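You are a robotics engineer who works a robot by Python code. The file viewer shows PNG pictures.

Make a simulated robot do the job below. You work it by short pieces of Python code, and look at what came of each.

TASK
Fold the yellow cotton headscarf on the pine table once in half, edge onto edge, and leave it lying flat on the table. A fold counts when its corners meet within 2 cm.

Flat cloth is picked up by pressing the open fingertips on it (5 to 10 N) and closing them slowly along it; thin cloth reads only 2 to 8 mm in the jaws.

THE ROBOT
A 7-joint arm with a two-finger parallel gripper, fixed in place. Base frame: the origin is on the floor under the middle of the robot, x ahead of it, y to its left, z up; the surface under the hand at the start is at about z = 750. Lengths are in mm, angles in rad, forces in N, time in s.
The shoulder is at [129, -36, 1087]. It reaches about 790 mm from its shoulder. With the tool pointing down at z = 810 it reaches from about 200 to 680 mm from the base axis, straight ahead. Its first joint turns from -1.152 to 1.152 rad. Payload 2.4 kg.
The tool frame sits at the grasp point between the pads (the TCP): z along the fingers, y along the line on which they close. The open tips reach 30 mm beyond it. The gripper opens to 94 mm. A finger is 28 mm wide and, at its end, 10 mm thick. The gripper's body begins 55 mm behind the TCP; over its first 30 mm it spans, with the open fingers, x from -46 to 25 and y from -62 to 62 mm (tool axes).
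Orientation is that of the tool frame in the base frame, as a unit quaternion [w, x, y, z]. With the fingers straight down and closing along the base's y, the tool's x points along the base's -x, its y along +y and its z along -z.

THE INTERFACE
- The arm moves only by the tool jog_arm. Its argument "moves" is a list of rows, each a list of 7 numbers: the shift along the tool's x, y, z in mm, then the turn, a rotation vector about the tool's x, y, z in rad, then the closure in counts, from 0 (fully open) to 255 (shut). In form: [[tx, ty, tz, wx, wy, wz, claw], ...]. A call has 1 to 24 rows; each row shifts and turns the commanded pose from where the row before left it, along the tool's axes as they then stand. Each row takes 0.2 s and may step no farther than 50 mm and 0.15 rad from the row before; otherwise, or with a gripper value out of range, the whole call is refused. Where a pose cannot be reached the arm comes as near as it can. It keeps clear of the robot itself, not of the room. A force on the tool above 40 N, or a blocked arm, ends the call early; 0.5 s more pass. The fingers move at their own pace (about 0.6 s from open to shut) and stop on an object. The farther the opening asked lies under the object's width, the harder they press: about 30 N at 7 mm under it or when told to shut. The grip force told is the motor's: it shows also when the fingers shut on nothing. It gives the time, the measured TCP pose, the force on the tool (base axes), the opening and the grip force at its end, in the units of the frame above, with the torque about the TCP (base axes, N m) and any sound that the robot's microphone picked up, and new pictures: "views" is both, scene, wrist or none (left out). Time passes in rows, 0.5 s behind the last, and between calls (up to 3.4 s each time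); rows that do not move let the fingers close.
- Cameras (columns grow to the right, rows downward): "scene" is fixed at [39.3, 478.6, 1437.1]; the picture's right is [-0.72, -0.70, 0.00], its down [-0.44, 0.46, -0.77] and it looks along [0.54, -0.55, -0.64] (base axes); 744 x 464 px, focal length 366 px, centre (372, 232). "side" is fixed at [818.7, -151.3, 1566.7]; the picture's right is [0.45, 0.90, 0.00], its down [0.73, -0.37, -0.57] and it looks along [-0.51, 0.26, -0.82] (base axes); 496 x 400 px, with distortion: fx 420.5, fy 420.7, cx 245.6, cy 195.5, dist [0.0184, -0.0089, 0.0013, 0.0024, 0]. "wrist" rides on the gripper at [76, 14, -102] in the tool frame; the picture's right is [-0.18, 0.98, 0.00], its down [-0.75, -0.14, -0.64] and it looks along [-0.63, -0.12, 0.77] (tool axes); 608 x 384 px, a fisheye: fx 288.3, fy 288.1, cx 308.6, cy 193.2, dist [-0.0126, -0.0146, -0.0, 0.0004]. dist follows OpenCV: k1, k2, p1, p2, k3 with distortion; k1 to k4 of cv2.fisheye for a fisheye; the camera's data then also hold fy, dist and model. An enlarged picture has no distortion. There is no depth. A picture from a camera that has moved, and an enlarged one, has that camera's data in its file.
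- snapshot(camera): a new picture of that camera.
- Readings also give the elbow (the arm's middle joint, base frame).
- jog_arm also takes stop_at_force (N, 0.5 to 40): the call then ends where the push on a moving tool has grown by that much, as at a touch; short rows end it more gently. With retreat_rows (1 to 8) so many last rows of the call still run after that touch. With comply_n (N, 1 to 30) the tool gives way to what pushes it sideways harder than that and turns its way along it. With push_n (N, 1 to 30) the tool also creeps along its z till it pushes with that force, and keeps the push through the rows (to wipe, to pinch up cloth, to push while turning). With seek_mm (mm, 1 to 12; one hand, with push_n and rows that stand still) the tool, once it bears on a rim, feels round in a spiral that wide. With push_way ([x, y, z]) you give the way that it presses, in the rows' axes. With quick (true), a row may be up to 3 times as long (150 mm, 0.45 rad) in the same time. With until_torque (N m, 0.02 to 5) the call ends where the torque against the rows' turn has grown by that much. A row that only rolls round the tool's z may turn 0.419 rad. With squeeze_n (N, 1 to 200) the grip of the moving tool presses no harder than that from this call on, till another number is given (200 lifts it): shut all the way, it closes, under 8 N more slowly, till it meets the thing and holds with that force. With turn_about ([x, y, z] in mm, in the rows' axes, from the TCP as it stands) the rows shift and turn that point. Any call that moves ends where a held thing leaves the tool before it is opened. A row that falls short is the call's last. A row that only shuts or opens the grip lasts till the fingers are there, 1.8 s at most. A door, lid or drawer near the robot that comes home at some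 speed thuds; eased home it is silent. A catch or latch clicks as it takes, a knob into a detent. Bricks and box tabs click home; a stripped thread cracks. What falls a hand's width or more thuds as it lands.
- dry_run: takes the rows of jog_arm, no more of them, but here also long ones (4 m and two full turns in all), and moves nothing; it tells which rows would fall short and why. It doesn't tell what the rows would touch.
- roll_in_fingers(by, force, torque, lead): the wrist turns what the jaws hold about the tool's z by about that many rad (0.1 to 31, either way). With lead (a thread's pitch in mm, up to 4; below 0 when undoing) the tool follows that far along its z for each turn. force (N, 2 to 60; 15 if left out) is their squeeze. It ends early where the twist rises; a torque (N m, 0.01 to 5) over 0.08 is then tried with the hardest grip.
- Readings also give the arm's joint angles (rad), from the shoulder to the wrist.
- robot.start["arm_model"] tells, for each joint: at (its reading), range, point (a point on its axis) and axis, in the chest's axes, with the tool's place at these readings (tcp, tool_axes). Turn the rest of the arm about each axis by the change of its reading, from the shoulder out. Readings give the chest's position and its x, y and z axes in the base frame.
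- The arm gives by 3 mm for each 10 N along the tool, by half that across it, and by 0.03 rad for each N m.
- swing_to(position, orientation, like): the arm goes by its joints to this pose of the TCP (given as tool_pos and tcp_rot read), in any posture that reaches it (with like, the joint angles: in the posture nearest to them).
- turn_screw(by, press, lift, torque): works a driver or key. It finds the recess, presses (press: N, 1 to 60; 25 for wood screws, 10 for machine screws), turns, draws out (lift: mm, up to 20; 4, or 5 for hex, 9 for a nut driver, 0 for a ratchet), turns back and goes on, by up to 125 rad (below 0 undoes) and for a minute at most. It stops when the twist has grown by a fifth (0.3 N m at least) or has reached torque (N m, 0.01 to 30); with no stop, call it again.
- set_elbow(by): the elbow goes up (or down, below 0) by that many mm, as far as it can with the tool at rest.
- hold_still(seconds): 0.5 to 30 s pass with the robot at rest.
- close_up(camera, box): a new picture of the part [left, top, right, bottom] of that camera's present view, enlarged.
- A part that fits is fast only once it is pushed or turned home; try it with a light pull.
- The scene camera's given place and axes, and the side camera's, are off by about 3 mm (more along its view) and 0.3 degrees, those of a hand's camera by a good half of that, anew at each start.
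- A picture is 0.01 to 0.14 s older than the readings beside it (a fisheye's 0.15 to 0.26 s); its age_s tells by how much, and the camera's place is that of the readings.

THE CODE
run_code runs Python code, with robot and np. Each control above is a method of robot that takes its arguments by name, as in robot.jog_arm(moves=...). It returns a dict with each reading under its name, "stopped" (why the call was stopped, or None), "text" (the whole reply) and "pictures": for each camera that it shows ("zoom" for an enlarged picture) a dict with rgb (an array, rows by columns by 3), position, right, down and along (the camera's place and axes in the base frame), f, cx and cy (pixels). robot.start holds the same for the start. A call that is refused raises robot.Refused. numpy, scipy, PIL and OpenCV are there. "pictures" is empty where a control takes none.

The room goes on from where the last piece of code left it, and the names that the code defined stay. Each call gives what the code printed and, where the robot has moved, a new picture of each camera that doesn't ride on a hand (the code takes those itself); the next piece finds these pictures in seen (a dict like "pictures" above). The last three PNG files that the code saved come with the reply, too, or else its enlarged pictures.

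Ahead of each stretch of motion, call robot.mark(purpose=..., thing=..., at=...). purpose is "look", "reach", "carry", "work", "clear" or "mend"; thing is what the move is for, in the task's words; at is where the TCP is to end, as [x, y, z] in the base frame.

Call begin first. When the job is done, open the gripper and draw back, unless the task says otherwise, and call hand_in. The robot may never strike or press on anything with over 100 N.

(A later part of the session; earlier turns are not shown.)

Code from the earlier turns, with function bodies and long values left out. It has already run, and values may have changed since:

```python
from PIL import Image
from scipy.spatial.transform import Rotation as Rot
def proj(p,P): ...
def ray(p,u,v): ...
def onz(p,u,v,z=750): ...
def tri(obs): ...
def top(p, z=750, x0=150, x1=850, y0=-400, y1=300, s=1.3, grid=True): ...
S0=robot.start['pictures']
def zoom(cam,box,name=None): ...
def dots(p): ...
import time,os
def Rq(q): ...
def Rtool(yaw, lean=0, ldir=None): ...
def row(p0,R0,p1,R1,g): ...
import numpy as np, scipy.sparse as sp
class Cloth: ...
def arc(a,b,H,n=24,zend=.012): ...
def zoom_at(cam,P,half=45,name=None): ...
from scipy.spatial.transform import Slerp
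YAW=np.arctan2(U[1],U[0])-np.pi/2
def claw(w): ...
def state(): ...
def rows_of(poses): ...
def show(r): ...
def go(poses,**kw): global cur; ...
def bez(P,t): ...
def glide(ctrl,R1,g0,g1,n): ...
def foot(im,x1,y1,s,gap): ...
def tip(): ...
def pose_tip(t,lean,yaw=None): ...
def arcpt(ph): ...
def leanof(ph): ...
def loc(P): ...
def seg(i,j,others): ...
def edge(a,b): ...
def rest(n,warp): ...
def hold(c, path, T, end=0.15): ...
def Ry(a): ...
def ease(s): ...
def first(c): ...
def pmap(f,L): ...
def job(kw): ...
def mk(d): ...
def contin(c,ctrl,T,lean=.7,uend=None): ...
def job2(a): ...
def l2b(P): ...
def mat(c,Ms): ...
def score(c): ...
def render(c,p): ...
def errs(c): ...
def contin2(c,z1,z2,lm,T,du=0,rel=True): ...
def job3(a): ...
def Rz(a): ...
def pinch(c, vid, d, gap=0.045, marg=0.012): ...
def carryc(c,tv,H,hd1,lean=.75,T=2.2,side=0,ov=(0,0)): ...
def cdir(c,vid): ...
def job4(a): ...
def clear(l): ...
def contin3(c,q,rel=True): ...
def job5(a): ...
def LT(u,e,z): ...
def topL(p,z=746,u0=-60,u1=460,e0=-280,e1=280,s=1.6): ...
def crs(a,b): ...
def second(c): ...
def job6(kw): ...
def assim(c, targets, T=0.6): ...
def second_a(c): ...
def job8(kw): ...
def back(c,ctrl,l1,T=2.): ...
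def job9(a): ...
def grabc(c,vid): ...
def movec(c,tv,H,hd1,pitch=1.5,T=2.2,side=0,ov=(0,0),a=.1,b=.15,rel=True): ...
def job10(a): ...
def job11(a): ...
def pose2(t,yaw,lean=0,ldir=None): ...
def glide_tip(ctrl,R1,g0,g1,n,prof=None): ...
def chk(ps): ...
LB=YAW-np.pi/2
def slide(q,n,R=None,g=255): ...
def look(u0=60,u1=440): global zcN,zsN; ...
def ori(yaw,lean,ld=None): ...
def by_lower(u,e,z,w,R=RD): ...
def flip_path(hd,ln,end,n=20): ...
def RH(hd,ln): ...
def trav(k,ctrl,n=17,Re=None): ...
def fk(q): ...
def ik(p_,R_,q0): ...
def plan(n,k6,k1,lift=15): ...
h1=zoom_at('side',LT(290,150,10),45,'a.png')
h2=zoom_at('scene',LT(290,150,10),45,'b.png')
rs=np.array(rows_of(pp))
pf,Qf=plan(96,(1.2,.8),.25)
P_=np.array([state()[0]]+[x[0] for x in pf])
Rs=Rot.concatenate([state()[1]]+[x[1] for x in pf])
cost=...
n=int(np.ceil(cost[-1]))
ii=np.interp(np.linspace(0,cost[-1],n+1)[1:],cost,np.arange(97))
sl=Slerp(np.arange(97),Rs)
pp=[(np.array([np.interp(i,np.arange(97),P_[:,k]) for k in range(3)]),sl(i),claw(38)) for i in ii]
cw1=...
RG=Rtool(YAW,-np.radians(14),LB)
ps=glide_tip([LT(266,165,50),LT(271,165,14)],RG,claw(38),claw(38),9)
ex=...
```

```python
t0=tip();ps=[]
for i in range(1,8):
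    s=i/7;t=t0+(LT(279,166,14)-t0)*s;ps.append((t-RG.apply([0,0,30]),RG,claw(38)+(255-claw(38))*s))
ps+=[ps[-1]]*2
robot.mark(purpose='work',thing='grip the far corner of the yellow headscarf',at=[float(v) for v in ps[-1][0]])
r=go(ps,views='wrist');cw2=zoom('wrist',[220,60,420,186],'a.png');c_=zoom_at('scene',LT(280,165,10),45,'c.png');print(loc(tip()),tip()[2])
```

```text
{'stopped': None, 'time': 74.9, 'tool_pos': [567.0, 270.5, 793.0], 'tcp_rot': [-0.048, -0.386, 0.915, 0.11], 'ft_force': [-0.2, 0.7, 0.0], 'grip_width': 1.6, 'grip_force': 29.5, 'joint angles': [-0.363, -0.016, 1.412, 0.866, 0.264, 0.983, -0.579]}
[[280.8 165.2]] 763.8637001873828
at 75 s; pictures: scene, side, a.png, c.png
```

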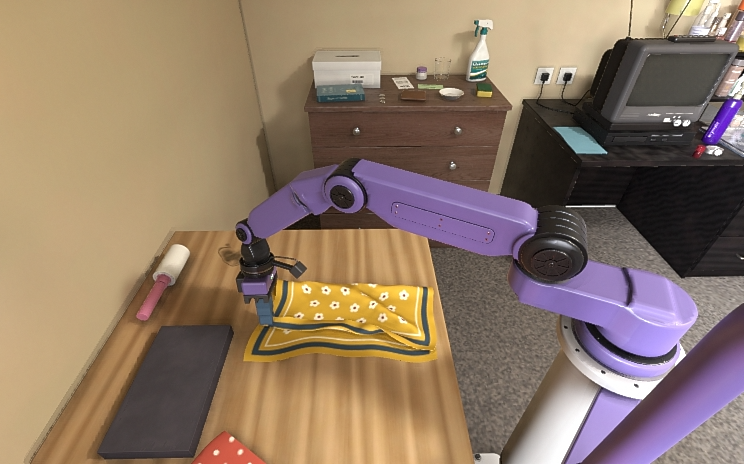

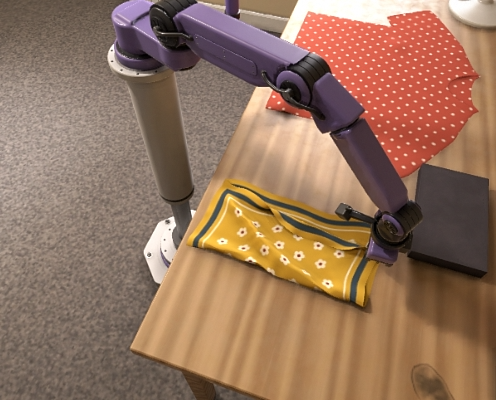

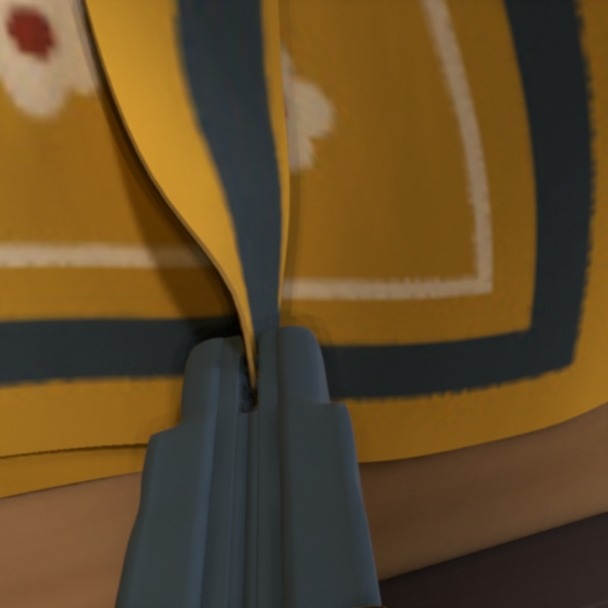

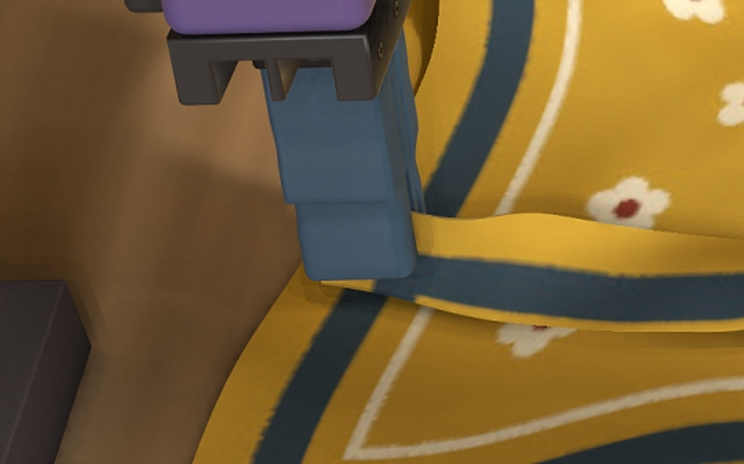

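```python
ps=glide_tip([LT(295,168,38),LT(330,182,48),LT(340,187,24)],RH(-4,55),255,255,13)
if chk(ps):
    robot.mark(purpose='work',thing='draw the far corner of the yellow headscarf onto its partner',at=[float(v) for v in ps[-1][0]])
    r=go(ps,views='wrist');w=r['pictures']['wrist'];Image.fromarray(w['rgb']).save('w.png');look()
```

```text
12.3 0.116 every row is in reach
{'stopped': None, 'time': 77.8, 'tool_pos': [518.5, 350.5, 790.4], 'tcp_rot': [0.165, -0.321, 0.827, -0.43], 'ft_force': [0.0, -0.3, 0.1], 'grip_width': 1.8, 'grip_force': 29.5, 'joint angles': [-0.778, -0.096, 1.593, 0.813, -1.045, 1.211, 0.777]}
[[339.6 187.5]] 773.1
at 78 s; pictures: scene, side, w.png, b.png, a.png
```

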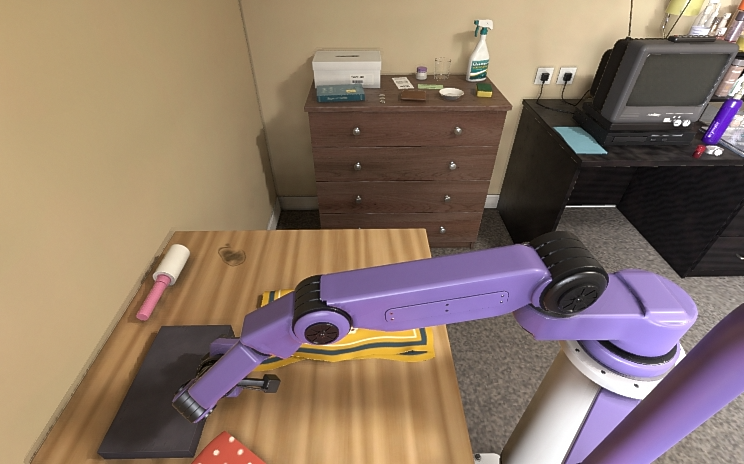

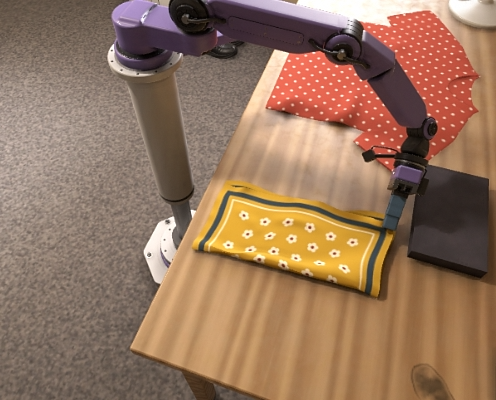

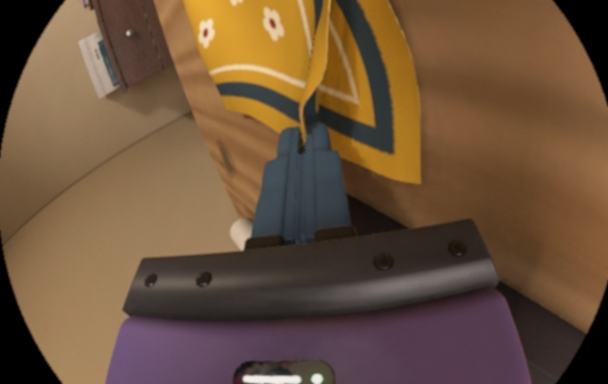

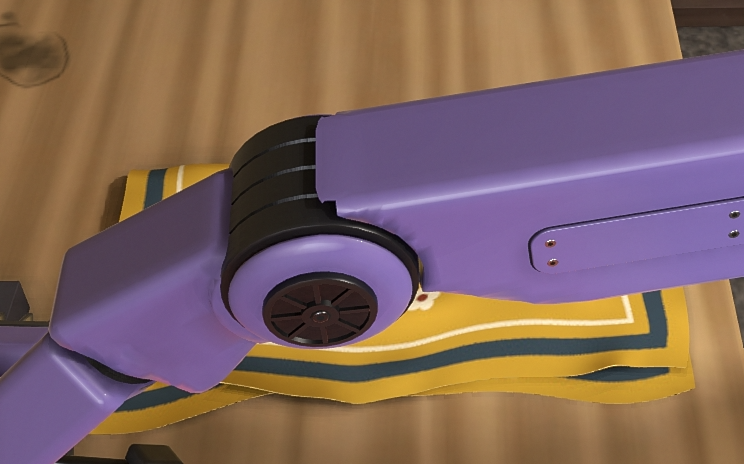

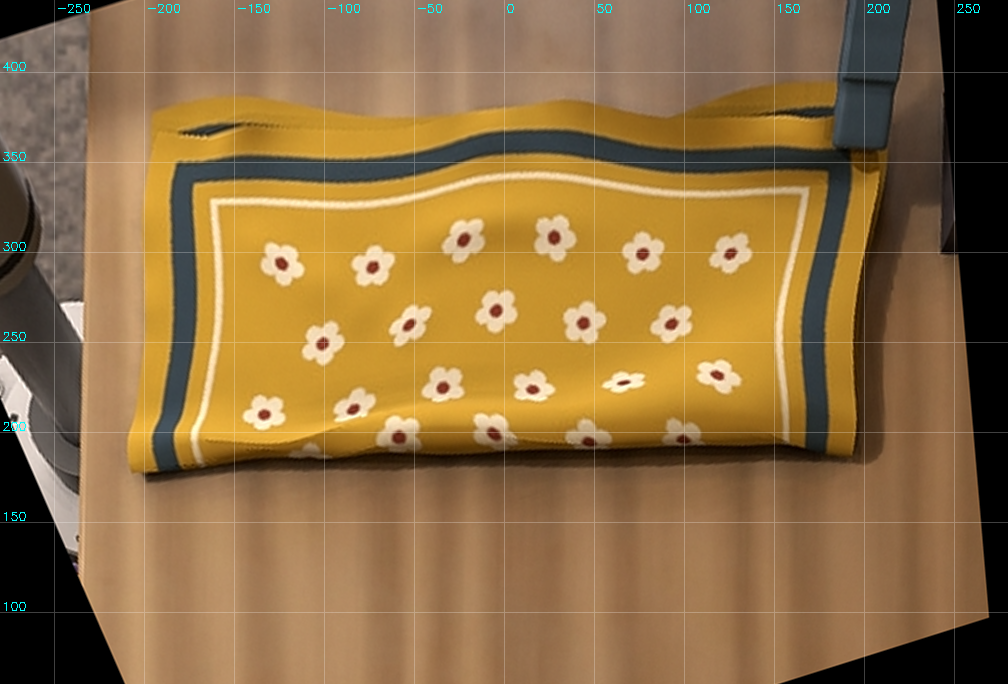

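```python
print('B',loc(onz(w,421,183,751.5)))
a=zoom_at('side',LT(260,170,10),60,'a.png');b=zoom_at('scene',LT(200,170,10),32,'b.png');c_=zoom('wrist',[180,0,450,200],'c.png')
```

```text
B [[394.6 201.9]]
at 78 s; pictures: a.png, b.png, c.png
```

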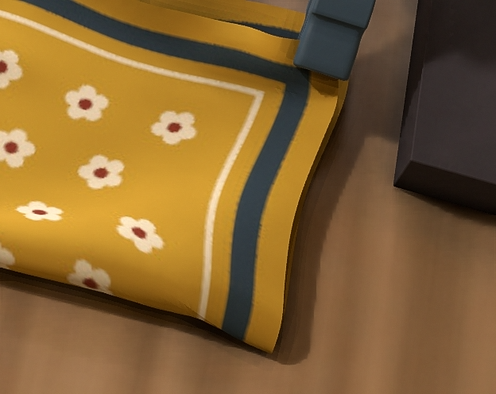

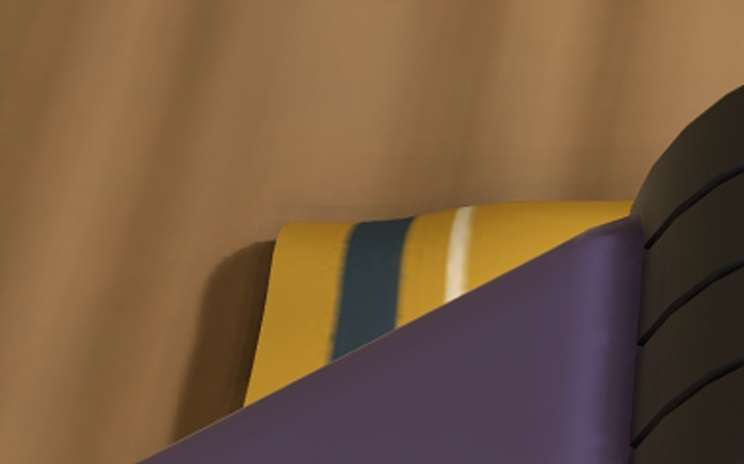

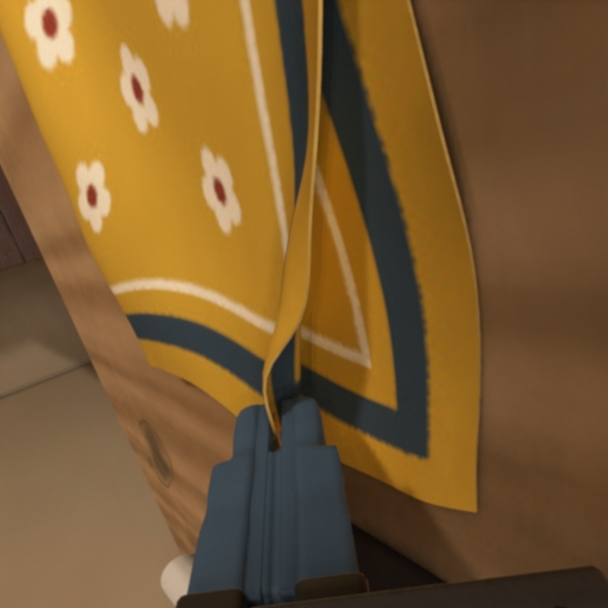

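```python
def folded(kw):
    c=Cloth(**kw);n=c.n;c.pin=list(range(n));x0=c.x[c.pin].copy();x1=x0.copy();x1[:,0]=2*.186-x0[:,0];x1[:,2]=.006;N=4000
    for k in range(N):
        s=ease((k+1)/N);t=x0+(x1-x0)*(1-np.cos(np.pi*s))/2;t[:,2]+=.1*np.sin(np.pi*s);c.step(t)
    c.rest(.5);return c.__dict__
def gaps(c):
    n=c.n;return np.r_[(c.x[n*(n-1)]-c.x[0])[:2],(c.x[-1]-c.x[n-1])[:2]]*1e3
KW10=[dict(n=15,Lb=.016,pat=0,mu=.5,muc=.5,ks=400,shear=.15),dict(n=15,Lb=.02,pat=1,mu=.4,muc=.6,ks=300,shear=.3),dict(n=15,Lb=.014,pat=2,mu=.5,muc=.5,ks=300,shear=.3,dih=True),dict(n=13,Lb=.018,pat=0,mu=.6,muc=.6,ks=300,shear=.2),dict(n=15,Lb=.02,pat=0,mu=.7,muc=.4,ks=400,shear=1),dict(n=14,Lb=.018,pat=0,mu=.5,muc=.5,ks=300,shear=.2)]
t=time.time();RF0=pmap(folded,KW10)
for d in RF0:print(gaps(mk(d)).round(),round(d['x'][:,2].max()*1e3))
def job12(a):
    c=mk(RF0[a[0]]);n=c.n;pts,sp=a[1];b0=c.x[-1].copy();c.carry([n-1],[c.x[n-1]+[0,0,.03]]);p0=c.x[n-1].copy();p0[2]=0
    c.carry([n-1],[p0+np.array(q)/1e3 for q in pts],sp);c.rest(.4);return gaps(c).round().astype(int).tolist(),int(np.linalg.norm(c.x[-1]-b0)*1e3)
PP={'flat':([(28,-4,20)],.06),'flat in':([(28,-14,20)],.06),'up60':([(18,-8,65),(30,-4,20)],.1),'up110':([(0,-15,110),(20,-10,80),(30,-4,20)],.1),'fast':([(30,-4,25)],.4),'over':([(60,-10,30)],.1),'out':([(28,15,30)],.1)}
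R12=pmap(job12,[(i,p) for p in PP.values() for i in range(6)]);print(time.time()-t)
for k,nm in enumerate(PP):print(nm,R12[6*k:6*k+6])
```

```text
[14.  1. 39.  0.] 28
[12.  1. 38.  1.] 28
[13.  0. 38. -0.] 29
[12. -1. 45. -1.] 32
[12. -1. 39. -1.] 32
[15.  1. 36.  1.] 32
111.80167555809021
flat [([10, 7, 15, 7], 0), ([10, 8, 16, 8], 0), ([10, 4, 16, 4], 0), ([7, 0, 32, 0], 0), ([-3, 3, 12, 3], 0), ([13, 8, 18, 8], 0)]
flat in [([15, 10, 14, 10], 0), ([13, 11, 13, 11], 0), ([15, 9, 14, 9], 0), ([10, 2, 33, 2], 0), ([7, 9, 10, 9], 0), ([18, 12, 13, 13], 0)]
up60 [([9, 4, 17, 4], 0), ([7, 7, 14, 8], 0), ([7, 1, 19, 1], 0), ([2, -2, 30, -1], 0), ([-8, 2, 11, 2], 0), ([8, 7, 15, 7], 0)]
up110 [([0, -3, 21, -3], 0), ([3, 5, 13, 6], 0), ([-1, -6, 26, -1], 0), ([0, -4, 32, -2], 0), ([-18, -3, 10, -3], 0), ([-4, 2, 15, 1], 0)]
fast [([8, 6, 14, 6], 0), ([9, 8, 12, 8], 0), ([7, 4, 13, 4], 0), ([5, 1, 28, 1], 2), ([-7, 2, 9, 2], 0), ([9, 6, 17, 6], 3)]
over [([1, 14, -8, 14], 3), ([1, 15, -9, 17], 3), ([2, 10, -18, 12], 0), ([0, 11, -2, 11], 1), ([-30, 6, -19, 6], 0), ([-1, 13, -11, 14], 0)]
out [([-9, -10, 23, -9], 0), ([-1, -2, 24, -1], 5), ([-7, -8, 19, -7], 0), ([-8, -11, 34, -10], 1), ([-54, -23, 12, -20], 0), ([-29, -14, 20, -13], 1)]
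at 78 s; pictures: none, as the robot has not moved
```

```python
ps=glide_tip([LT(343,178,80),LT(368,178,90),LT(373,184,22)],RH(-4,55),255,255,12)
if chk(ps):
    robot.mark(purpose='work',thing='draw the far corner of the yellow headscarf onto its partner',at=[float(v) for v in ps[-1][0]])
    r=go(ps,views='wrist');w=r['pictures']['wrist'];Image.fromarray(w['rgb']).save('w.png');look(u0=120,u1=470)
```

```text
12.6 0.001 every row is in reach
{'stopped': None, 'time': 80.8, 'tool_pos': [491.7, 371.1, 791.0], 'tcp_rot': [0.165, -0.318, 0.828, -0.432], 'ft_force': [-0.3, -0.2, 0.3], 'grip_width': 1.8, 'grip_force': 30.0, 'joint angles': [-0.815, -0.119, 1.6, 0.805, -1.009, 1.253, 0.803]}
[[373.2 183.6]] 773.8
at 81 s; pictures: scene, side, w.png, b.png, a.png
```

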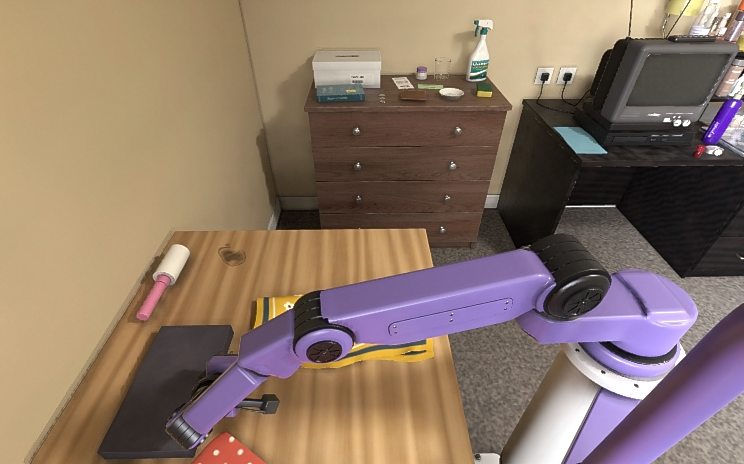

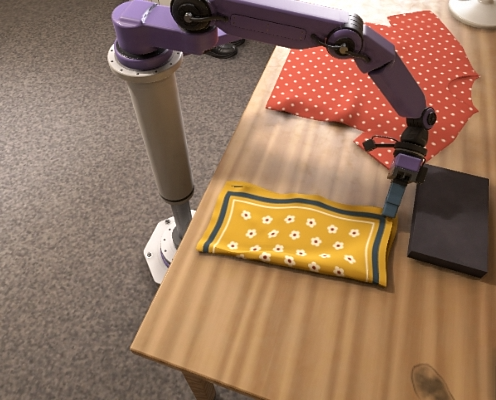

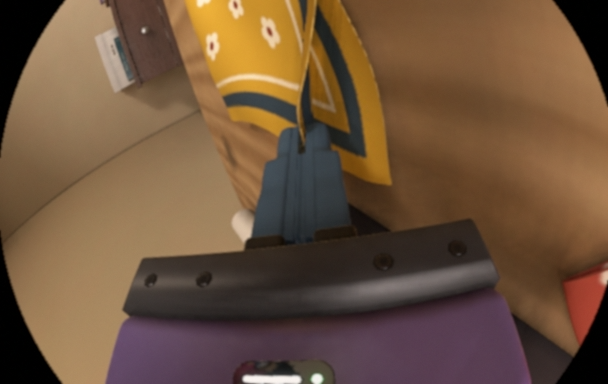

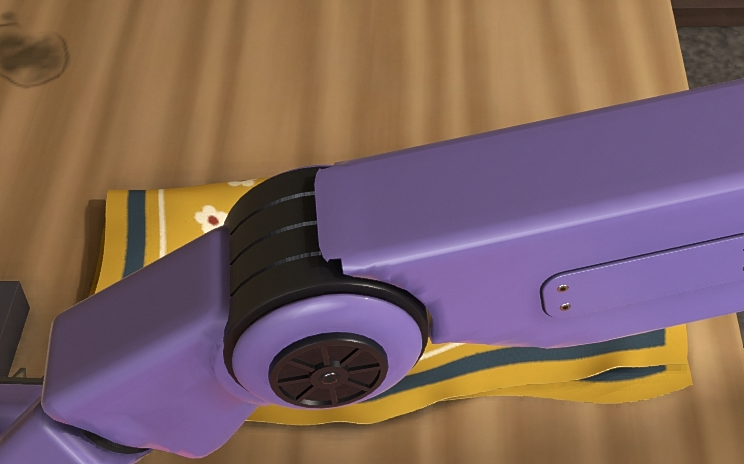

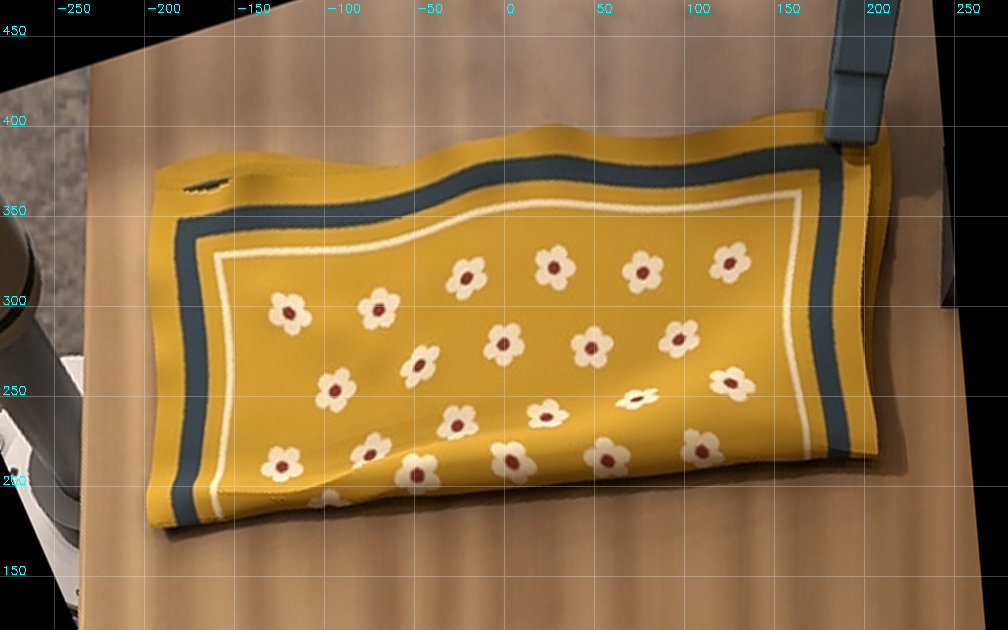

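```python
print('B',loc(onz(w,390,184,751.5)))
a=zoom_at('side',LT(365,-185,0),42);b=zoom_at('scene',LT(365,-185,0),40)
Image.fromarray(np.hstack([topL(q,746,320,410,-220,-120,s=5) for q in (a,b)])).save('a.png')
a2=zoom_at('side',LT(370,170,10),42,'b.png');c_=zoom('wrist',[220,40,430,210],'c.png')
```

```text
B [[408.4 205.6]]
at 81 s; pictures: a.png, b.png, c.png
```

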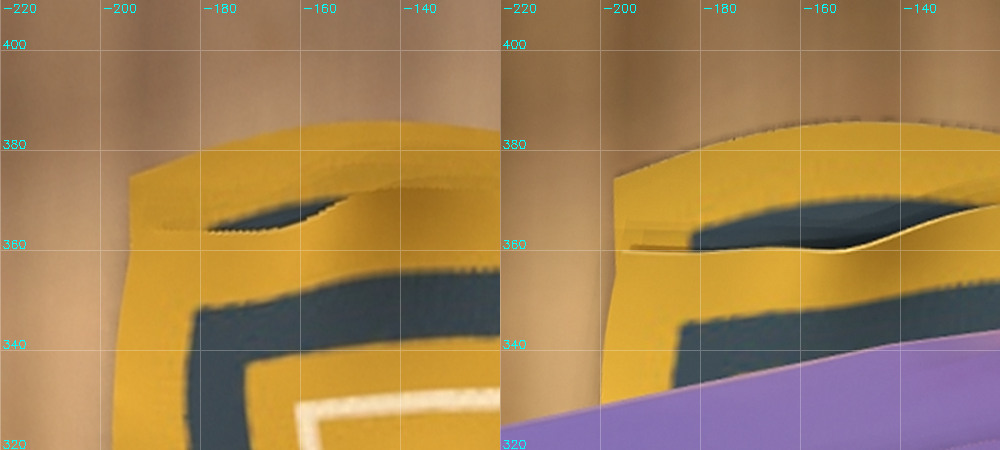

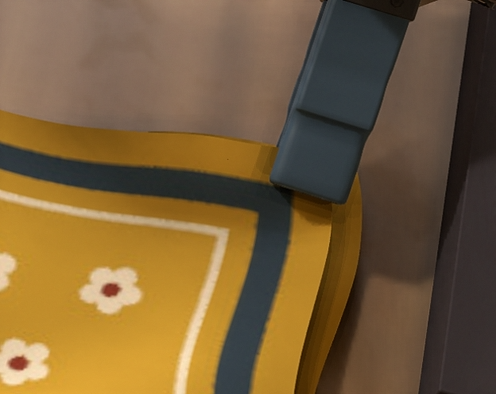

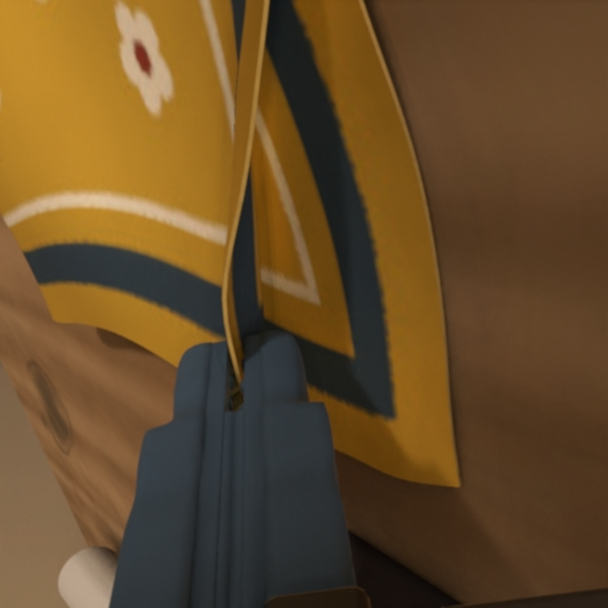

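```python
KW11=[dict(n=15,Lb=Lb,pat=pat,mu=mu,muc=muc,ks=400,shear=sh) for Lb,pat,mu,muc,sh in ((.016,0,.25,.4,.15),(.016,0,.3,.7,.3),(.012,1,.3,.5,.5),(.012,2,.25,.3,.3),(.02,0,.3,.5,.5),(.01,0,.4,.6,.3),(.018,1,.35,.8,.3),(.014,0,.2,.2,.6))]
def folded2(kw):
    k2=dict(kw);k2['mu']=.8;c=mk(folded(k2));c.mu=kw['mu'];n=c.n;c.carry([n-1],[c.x[n-1]+[-.004,0,.03]]);p0=c.x[n-1].copy();b0=c.x[-1].copy();g0=gaps(c)
    P=[p0+np.array(q)/1e3 for q in ([0,0,0],[3,-9,57],[28,-9,67],[33.5,-4,0])]
    c.carry([n-1],[bez(P,s) for s in np.linspace(0,1,15)[1:]],.06)
    return c.__dict__,g0.round(),gaps(c).round(),((c.x[-1]-b0)*1e3).round()
t=time.time();RF1=pmap(folded2,KW11);print(time.time()-t)
for kw,d in zip(KW11,RF1):print(kw,d[1:])
```

```text
39.061503887176514
{'n': 15, 'Lb': 0.016, 'pat': 0, 'mu': 0.25, 'muc': 0.4, 'ks': 400, 'shear': 0.15} (array([11., -2., 42.,  0.]), array([-0., -1., 11.,  5.]), array([2., 1., 0.]))
{'n': 15, 'Lb': 0.016, 'pat': 0, 'mu': 0.3, 'muc': 0.7, 'ks': 400, 'shear': 0.3} (array([11., -2., 42., -0.]), array([ 1., -2., 17.,  6.]), array([8., 2., 0.]))
{'n': 15, 'Lb': 0.012, 'pat': 1, 'mu': 0.3, 'muc': 0.5, 'ks': 400, 'shear': 0.5} (array([11., -1., 43.,  1.]), array([ 1.,  3., 14.,  6.]), array([4., 1., 0.]))
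{'n': 15, 'Lb': 0.012, 'pat': 2, 'mu': 0.25, 'muc': 0.3, 'ks': 400, 'shear': 0.3} (array([ 9., -5., 42., -1.]), array([-1., -3., 16.,  5.]), array([7., 1., 0.]))
{'n': 15, 'Lb': 0.02, 'pat': 0, 'mu': 0.3, 'muc': 0.5, 'ks': 400, 'shear': 0.5} (array([10., -3., 42., -1.]), array([-3., -2., 18.,  6.]), array([9., 2., 0.]))
{'n': 15, 'Lb': 0.01, 'pat': 0, 'mu': 0.4, 'muc': 0.6, 'ks': 400, 'shear': 0.3} (array([11., -2., 43., -0.]), array([-1., -1., 10.,  5.]), array([1., 1., 0.]))
{'n': 15, 'Lb': 0.018, 'pat': 1, 'mu': 0.35, 'muc': 0.8, 'ks': 400, 'shear': 0.3} (array([11., -1., 42.,  1.]), array([3., 2., 9., 5.]), array([1., 1., 0.]))
{'n': 15, 'Lb': 0.014, 'pat': 0, 'mu': 0.2, 'muc': 0.2, 'ks': 400, 'shear': 0.6} (array([ 5., -5., 43., -0.]), array([-24.,  -7.,  14.,   5.]), array([5., 2., 0.]))
at 81 s; pictures: none, as the robot has not moved
```

```python
bs=zoom_at('side',LT(305,250,15),42,'a.png')
print(tri([(S0['scene'],232,325),(S0['side'],410,250)]))
for q in ((232,325),(191,452)):print([ (hh,loc(onz(S0['scene'],*q,746+hh)).tolist()) for hh in (20,30,40)])
for q in ((410,250),(424,164),(407,257)):print([ (hh,loc(onz(S0['side'],*q,746+hh)).tolist()) for hh in (0,20,30,40)])
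```

```text
(array([599.40552178, 342.47113797, 772.45343768]), [1.4697498298155336, 1.4697498298153466])
[(20, [[295.7, 240.8]]), (30, [[303.2, 236.5]]), (40, [[310.6, 232.1]])]
[(20, [[550.4, 242.4]]), (30, [[554.1, 238.0]]), (40, [[557.8, 233.6]])]
[(0, [[317.5, 247.9]]), (20, [[304.9, 242.7]]), (30, [[298.6, 240.2]]), (40, [[292.3, 237.6]])]
[(0, [[573.9, 260.0]]), (20, [[555.0, 254.6]]), (30, [[545.6, 251.9]]), (40, [[536.2, 249.1]])]
[(0, [[298.3, 243.2]]), (20, [[286.2, 238.2]]), (30, [[280.1, 235.7]]), (40, [[274.0, 233.2]])]
at 81 s; pictures: a.png
```

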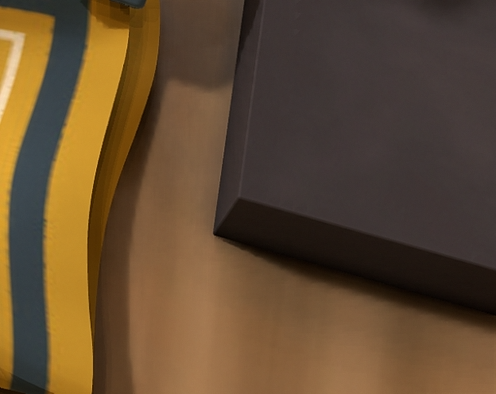

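```python
def nearpair(name='c.png'):
    a=zoom_at('side',LT(365,-180,0),42);b=zoom_at('scene',LT(365,-180,0),40)
    Image.fromarray(np.hstack([topL(q,746,325,415,-215,-115,s=5) for q in (a,b)])).save(name)
ps=glide_tip([LT(374,184,55),LT(381,196,62)],RH(-4,55),255,255,7)
if chk(ps):
    robot.mark(purpose='work',thing='draw the top layer of the yellow headscarf even',at=[float(v) for v in ps[-1][0]])
    r=go(ps,views='wrist');w=r['pictures']['wrist'];look(u0=120,u1=470);Image.fromarray(w['rgb']).save('w.png');nearpair()
```

```text
9.9 0.0 every row is in reach
{'stopped': None, 'time': 82.5, 'tool_pos': [496.0, 386.6, 828.8], 'tcp_rot': [0.168, -0.315, 0.829, -0.43], 'ft_force': [1.0, 0.8, -0.4], 'grip_width': 1.8, 'grip_force': 30.4, 'joint angles': [-0.819, -0.126, 1.513, 0.829, -0.986, 1.29, 0.761]}
[[380.8 197.8]] 811.6
at 83 s; pictures: scene, side, a.png, w.png, c.png
```

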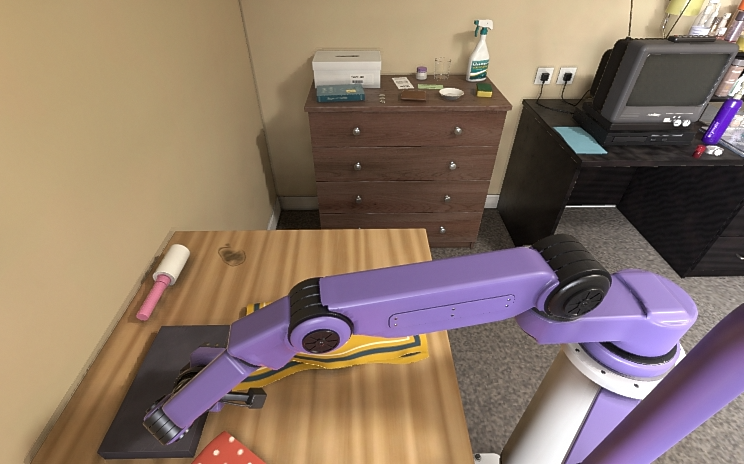

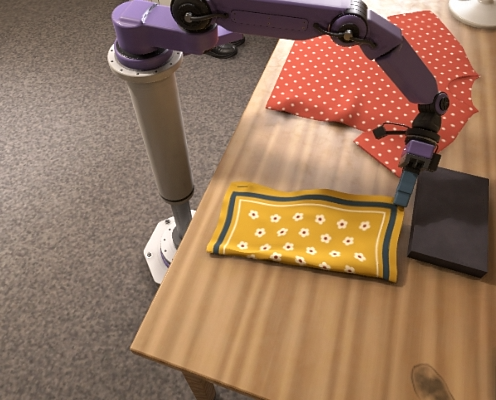

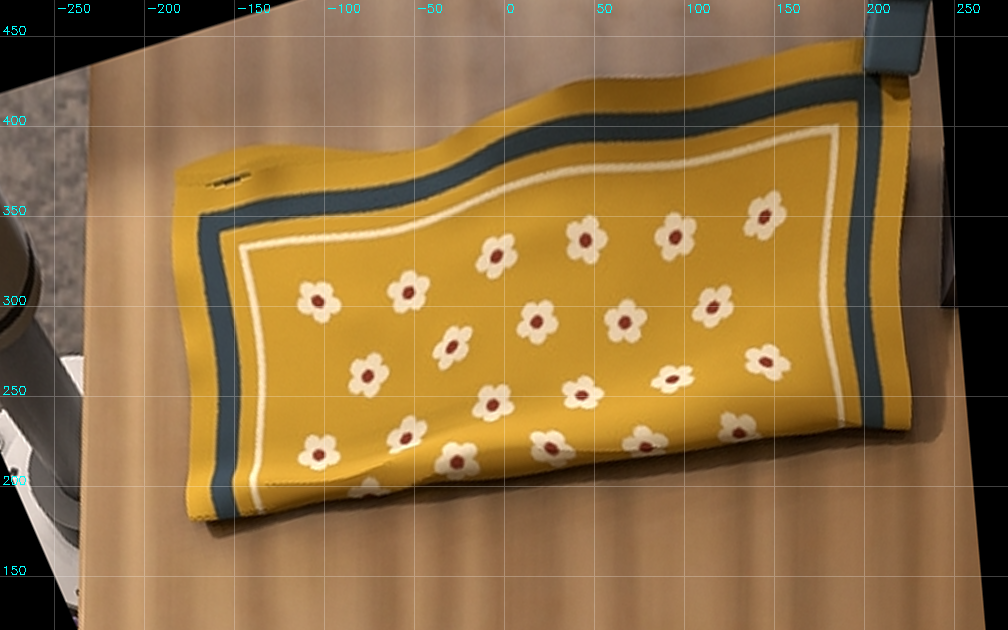

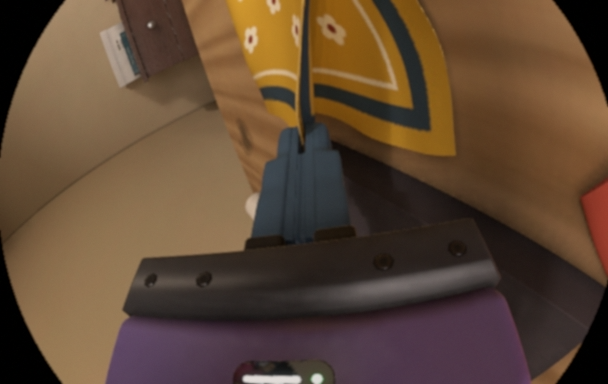

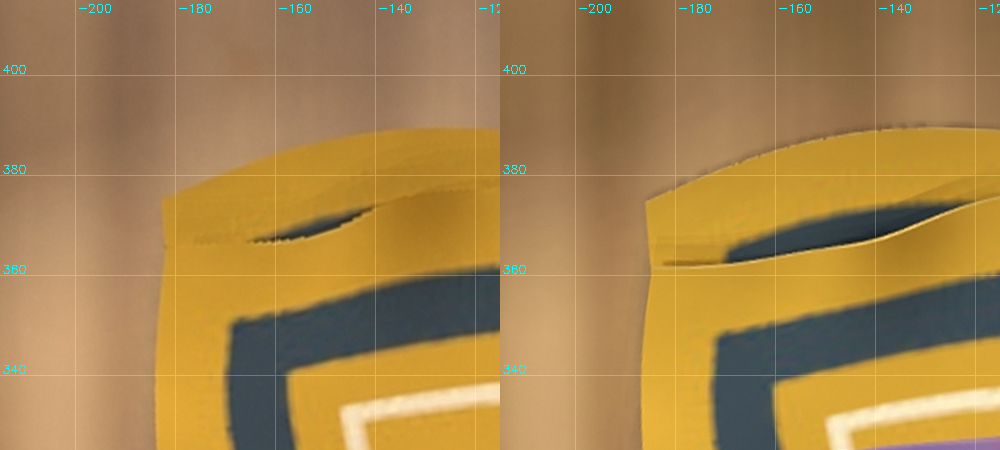

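```python
wz=zoom('wrist',[280,60,490,200],'a.png');sz=zoom_at('side',LT(380,190,55),42,'b.png');fz=zoom_at('side',LT(185,-170,5),42,'c.png')
```

```text
at 83 s; pictures: a.png, b.png, c.png
```

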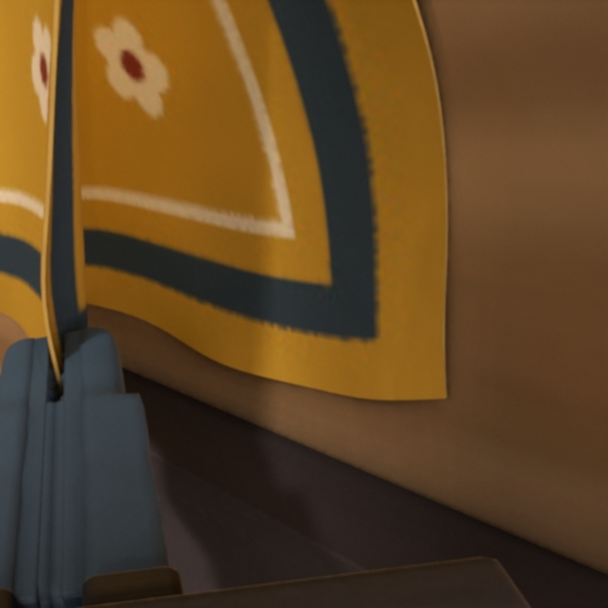

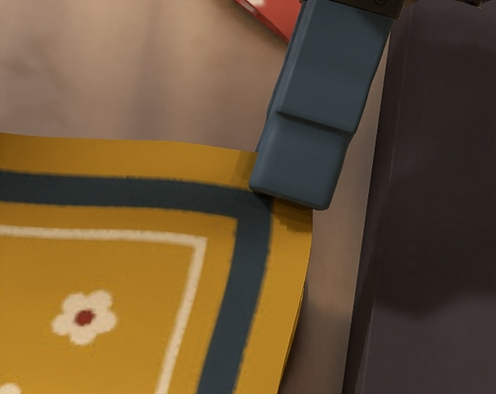

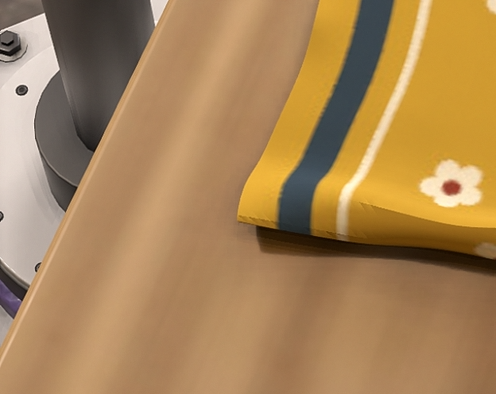

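```python
Bw=loc(onz(wz,446,398,751.5))[0];print('B',Bw)
p,R=state()
def inplane(pic,q):
    d=R.inv().apply(ray(pic,*q));o=R.inv().apply(pic['position']-p);return o+d*(0-o[1])/d[1]
# finger outline for calibrating the side camera against the hand
print('proj upper finger tip corners',proj(sz,[p+R.apply([x,-10,29]) for x in (13,-13)]).round())
for nm,q in (('CD edge',(255,152)),('CD edge2',(200,144)),('side edge',(313,212)),('side edge2',(310,260)),('white',(206,238)),('blue in',(240,217))):print(nm,inplane(sz,q).round(1))
print('wrist edge at jaws',inplane(wz,(60,388)).round(1))
print('F',loc(onz(fz,237,218,746+11)),'shadow',loc(onz(fz,258,252,744)))
```

```text
B [433.8 212.7]
proj upper finger tip corners [[248. 179.]
 [320. 200.]]
CD edge [12.7  0.  18.1]
CD edge2 [32.2  0.  21.1]
side edge [-13.3   0.   33.2]
side edge2 [-17.6   0.   50.5]
white [19.8  0.  54. ]
blue in [10.6  0.  42.8]
wrist edge at jaws [11.3  0.  13. ]
F [[ 175.9 -171. ]] shadow [[ 171.1 -162. ]]
at 83 s; pictures: none, as the robot has not moved
```

```python
RC=RH(-4,55)
ps=[(LT(*q)-RC.apply([0,0,30]),RC,255) for q in ((382,197,54),(384,196,38),(387,195,24),(408,188,19),(413,186,19))]
if chk(ps):
    robot.mark(purpose='work',thing='draw the far corner of the yellow headscarf onto its partner',at=[float(v) for v in ps[-1][0]])
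    r=go(ps,views='wrist');w=r['pictures']['wrist'];look(u0=140,u1=490);wz=zoom('wrist',[240,50,450,210],'w.png');nearpair()
```

```text
22.7 0.008 every row is in reach
{'stopped': None, 'time': 84.1, 'tool_pos': [464.8, 399.4, 786.7], 'tcp_rot': [0.165, -0.317, 0.828, -0.432], 'ft_force': [-0.1, 0.0, 0.7], 'grip_width': 1.8, 'grip_force': 30.0, 'joint angles': [-0.864, -0.133, 1.648, 0.707, -0.955, 1.316, 0.785]}
[[412.2 185.2]] 769.5
at 84 s; pictures: scene, side, a.png, w.png, c.png
```

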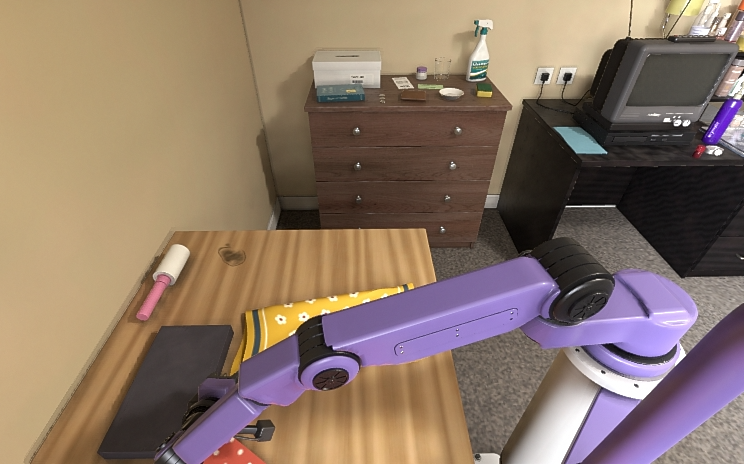

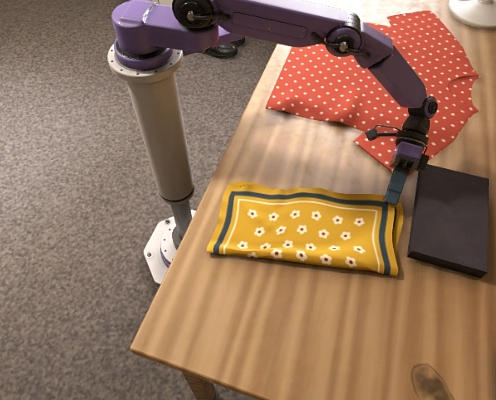

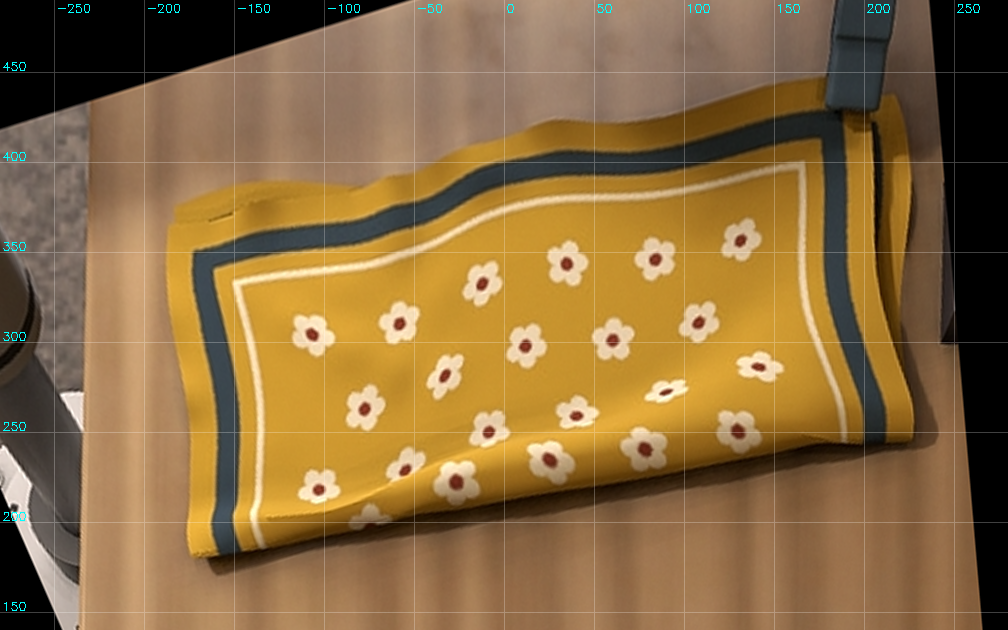

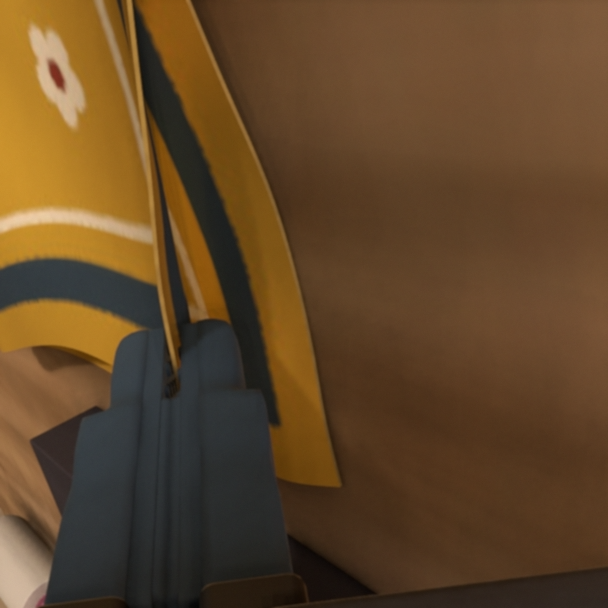

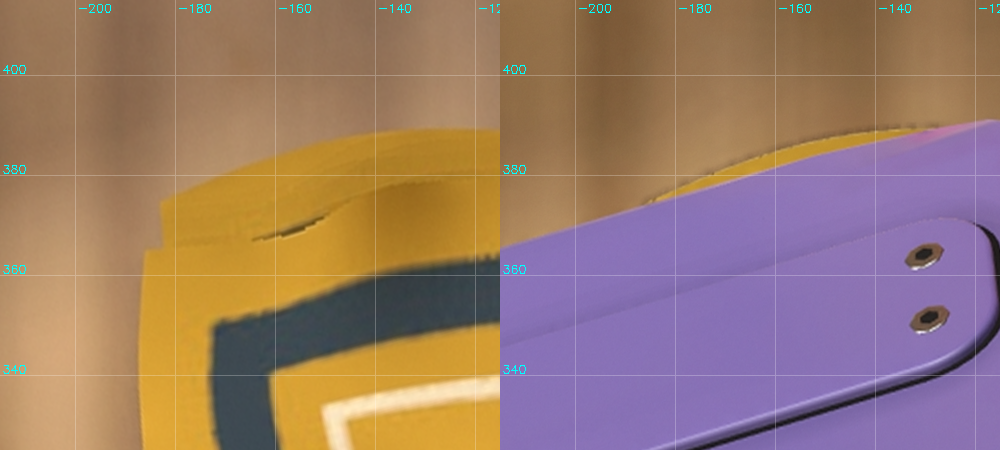

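```python
print('B before',loc(onz(wz,341,487,751.5)))
ps=[(LT(*q)-RC.apply([0,0,30]),RC,255) for q in ((418,198,18),)]
if chk(ps):
    robot.mark(purpose='work',thing='draw the far corner of the yellow headscarf onto its partner',at=[float(v) for v in ps[-1][0]])
    r=go(ps,views='wrist');w=r['pictures']['wrist'];look(u0=140,u1=490);wz=zoom('wrist',[240,50,450,210],'w.png');nearpair()
```

```text
B before [[435.4 214.1]]
14.0 0.003 every row is in reach
{'stopped': None, 'time': 84.7, 'tool_pos': [470.5, 412.7, 783.7], 'tcp_rot': [0.165, -0.319, 0.828, -0.43], 'ft_force': [-0.4, 0.4, -0.3], 'grip_width': 1.8, 'grip_force': 30.3, 'joint angles': [-0.895, -0.099, 1.737, 0.508, -0.937, 1.375, 0.689]}
[[417.4 198.9]] 766.4
at 85 s; pictures: scene, side, a.png, w.png, c.png
```

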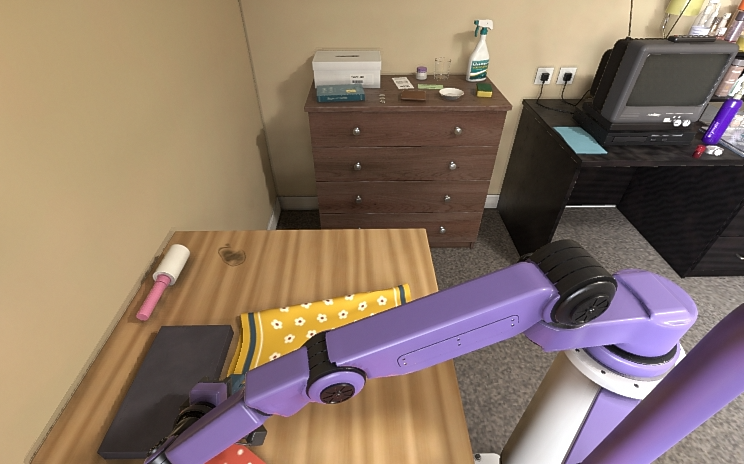

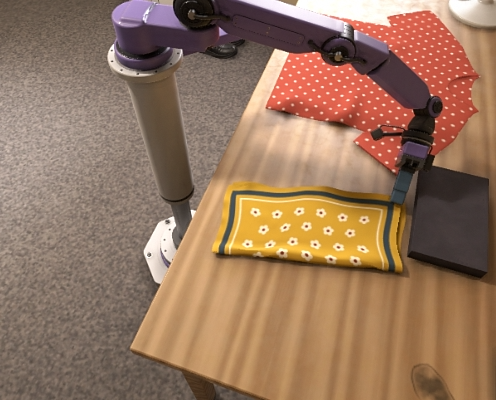

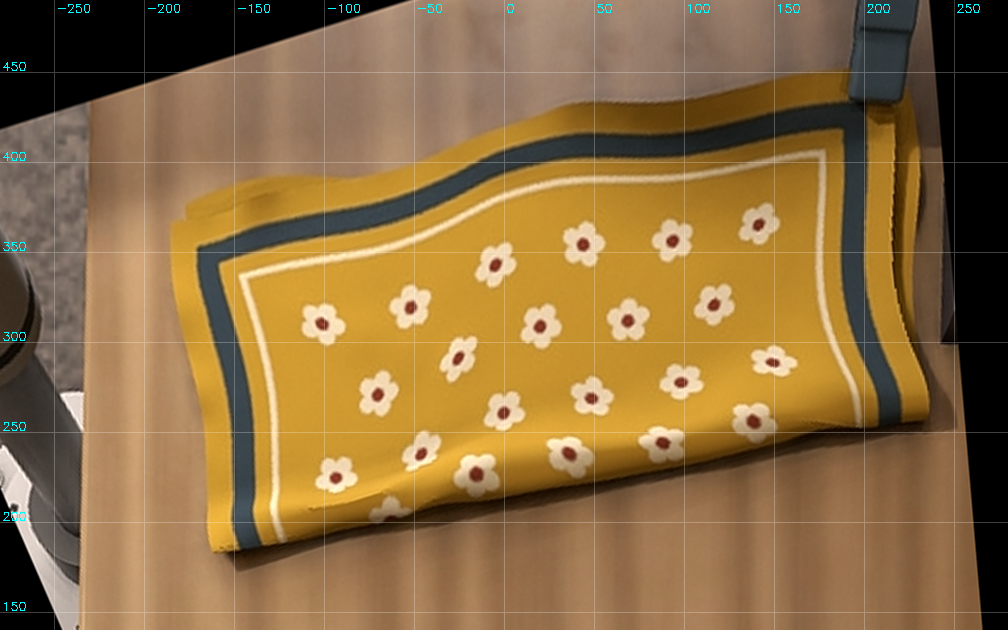

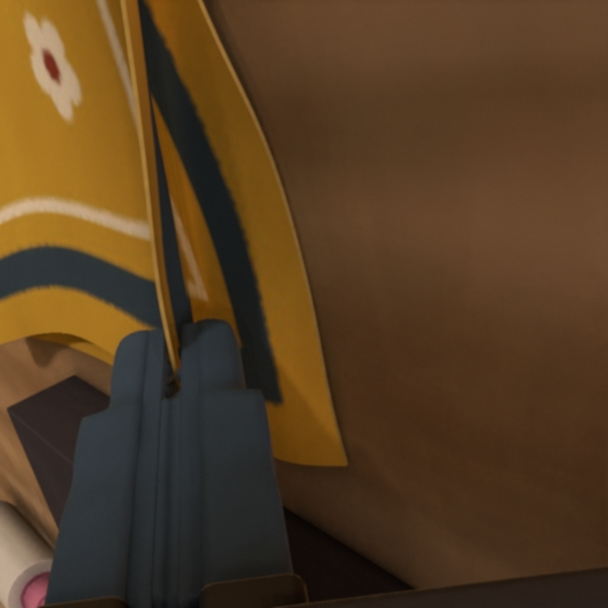

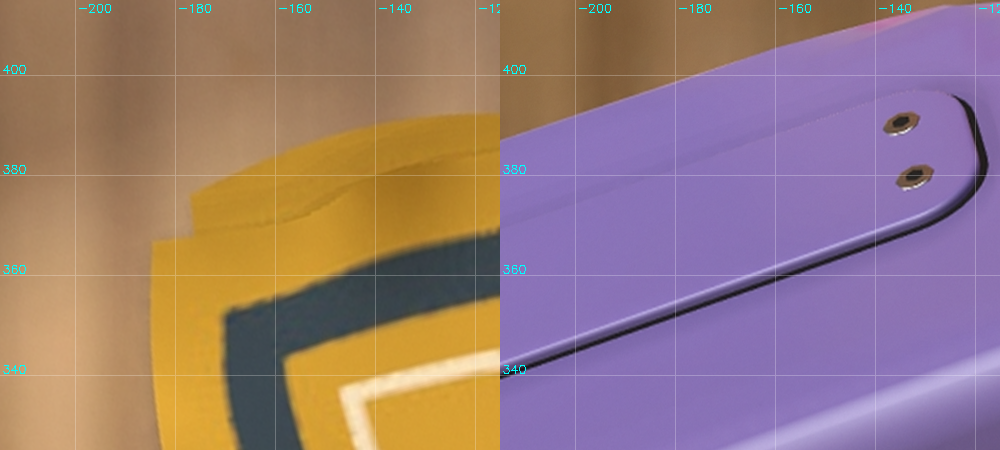

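```python
Bn=loc(onz(wz,347,464,751.5))[0];p,R=state()
ct=p+R.apply([-10.5,0,30]);cflat=loc(ct)[0]+17.5*np.array([np.cos(.07),np.sin(.07)]);print('B',Bn,'C flat',cflat,Bn-cflat,np.linalg.norm(Bn-cflat))
sz=zoom_at('side',LT(410,195,15),42,'b.png');fz=zoom_at('scene',LT(215,-100,5),55,'c.png');fs=zoom_at('side',LT(215,-100,5),55,'a.png')
```

```text
B [448.3 215.4] C flat [434.1571425  210.52399983] [14.1428575   4.87600017] 14.959806008545366
at 85 s; pictures: b.png, c.png, a.png
```

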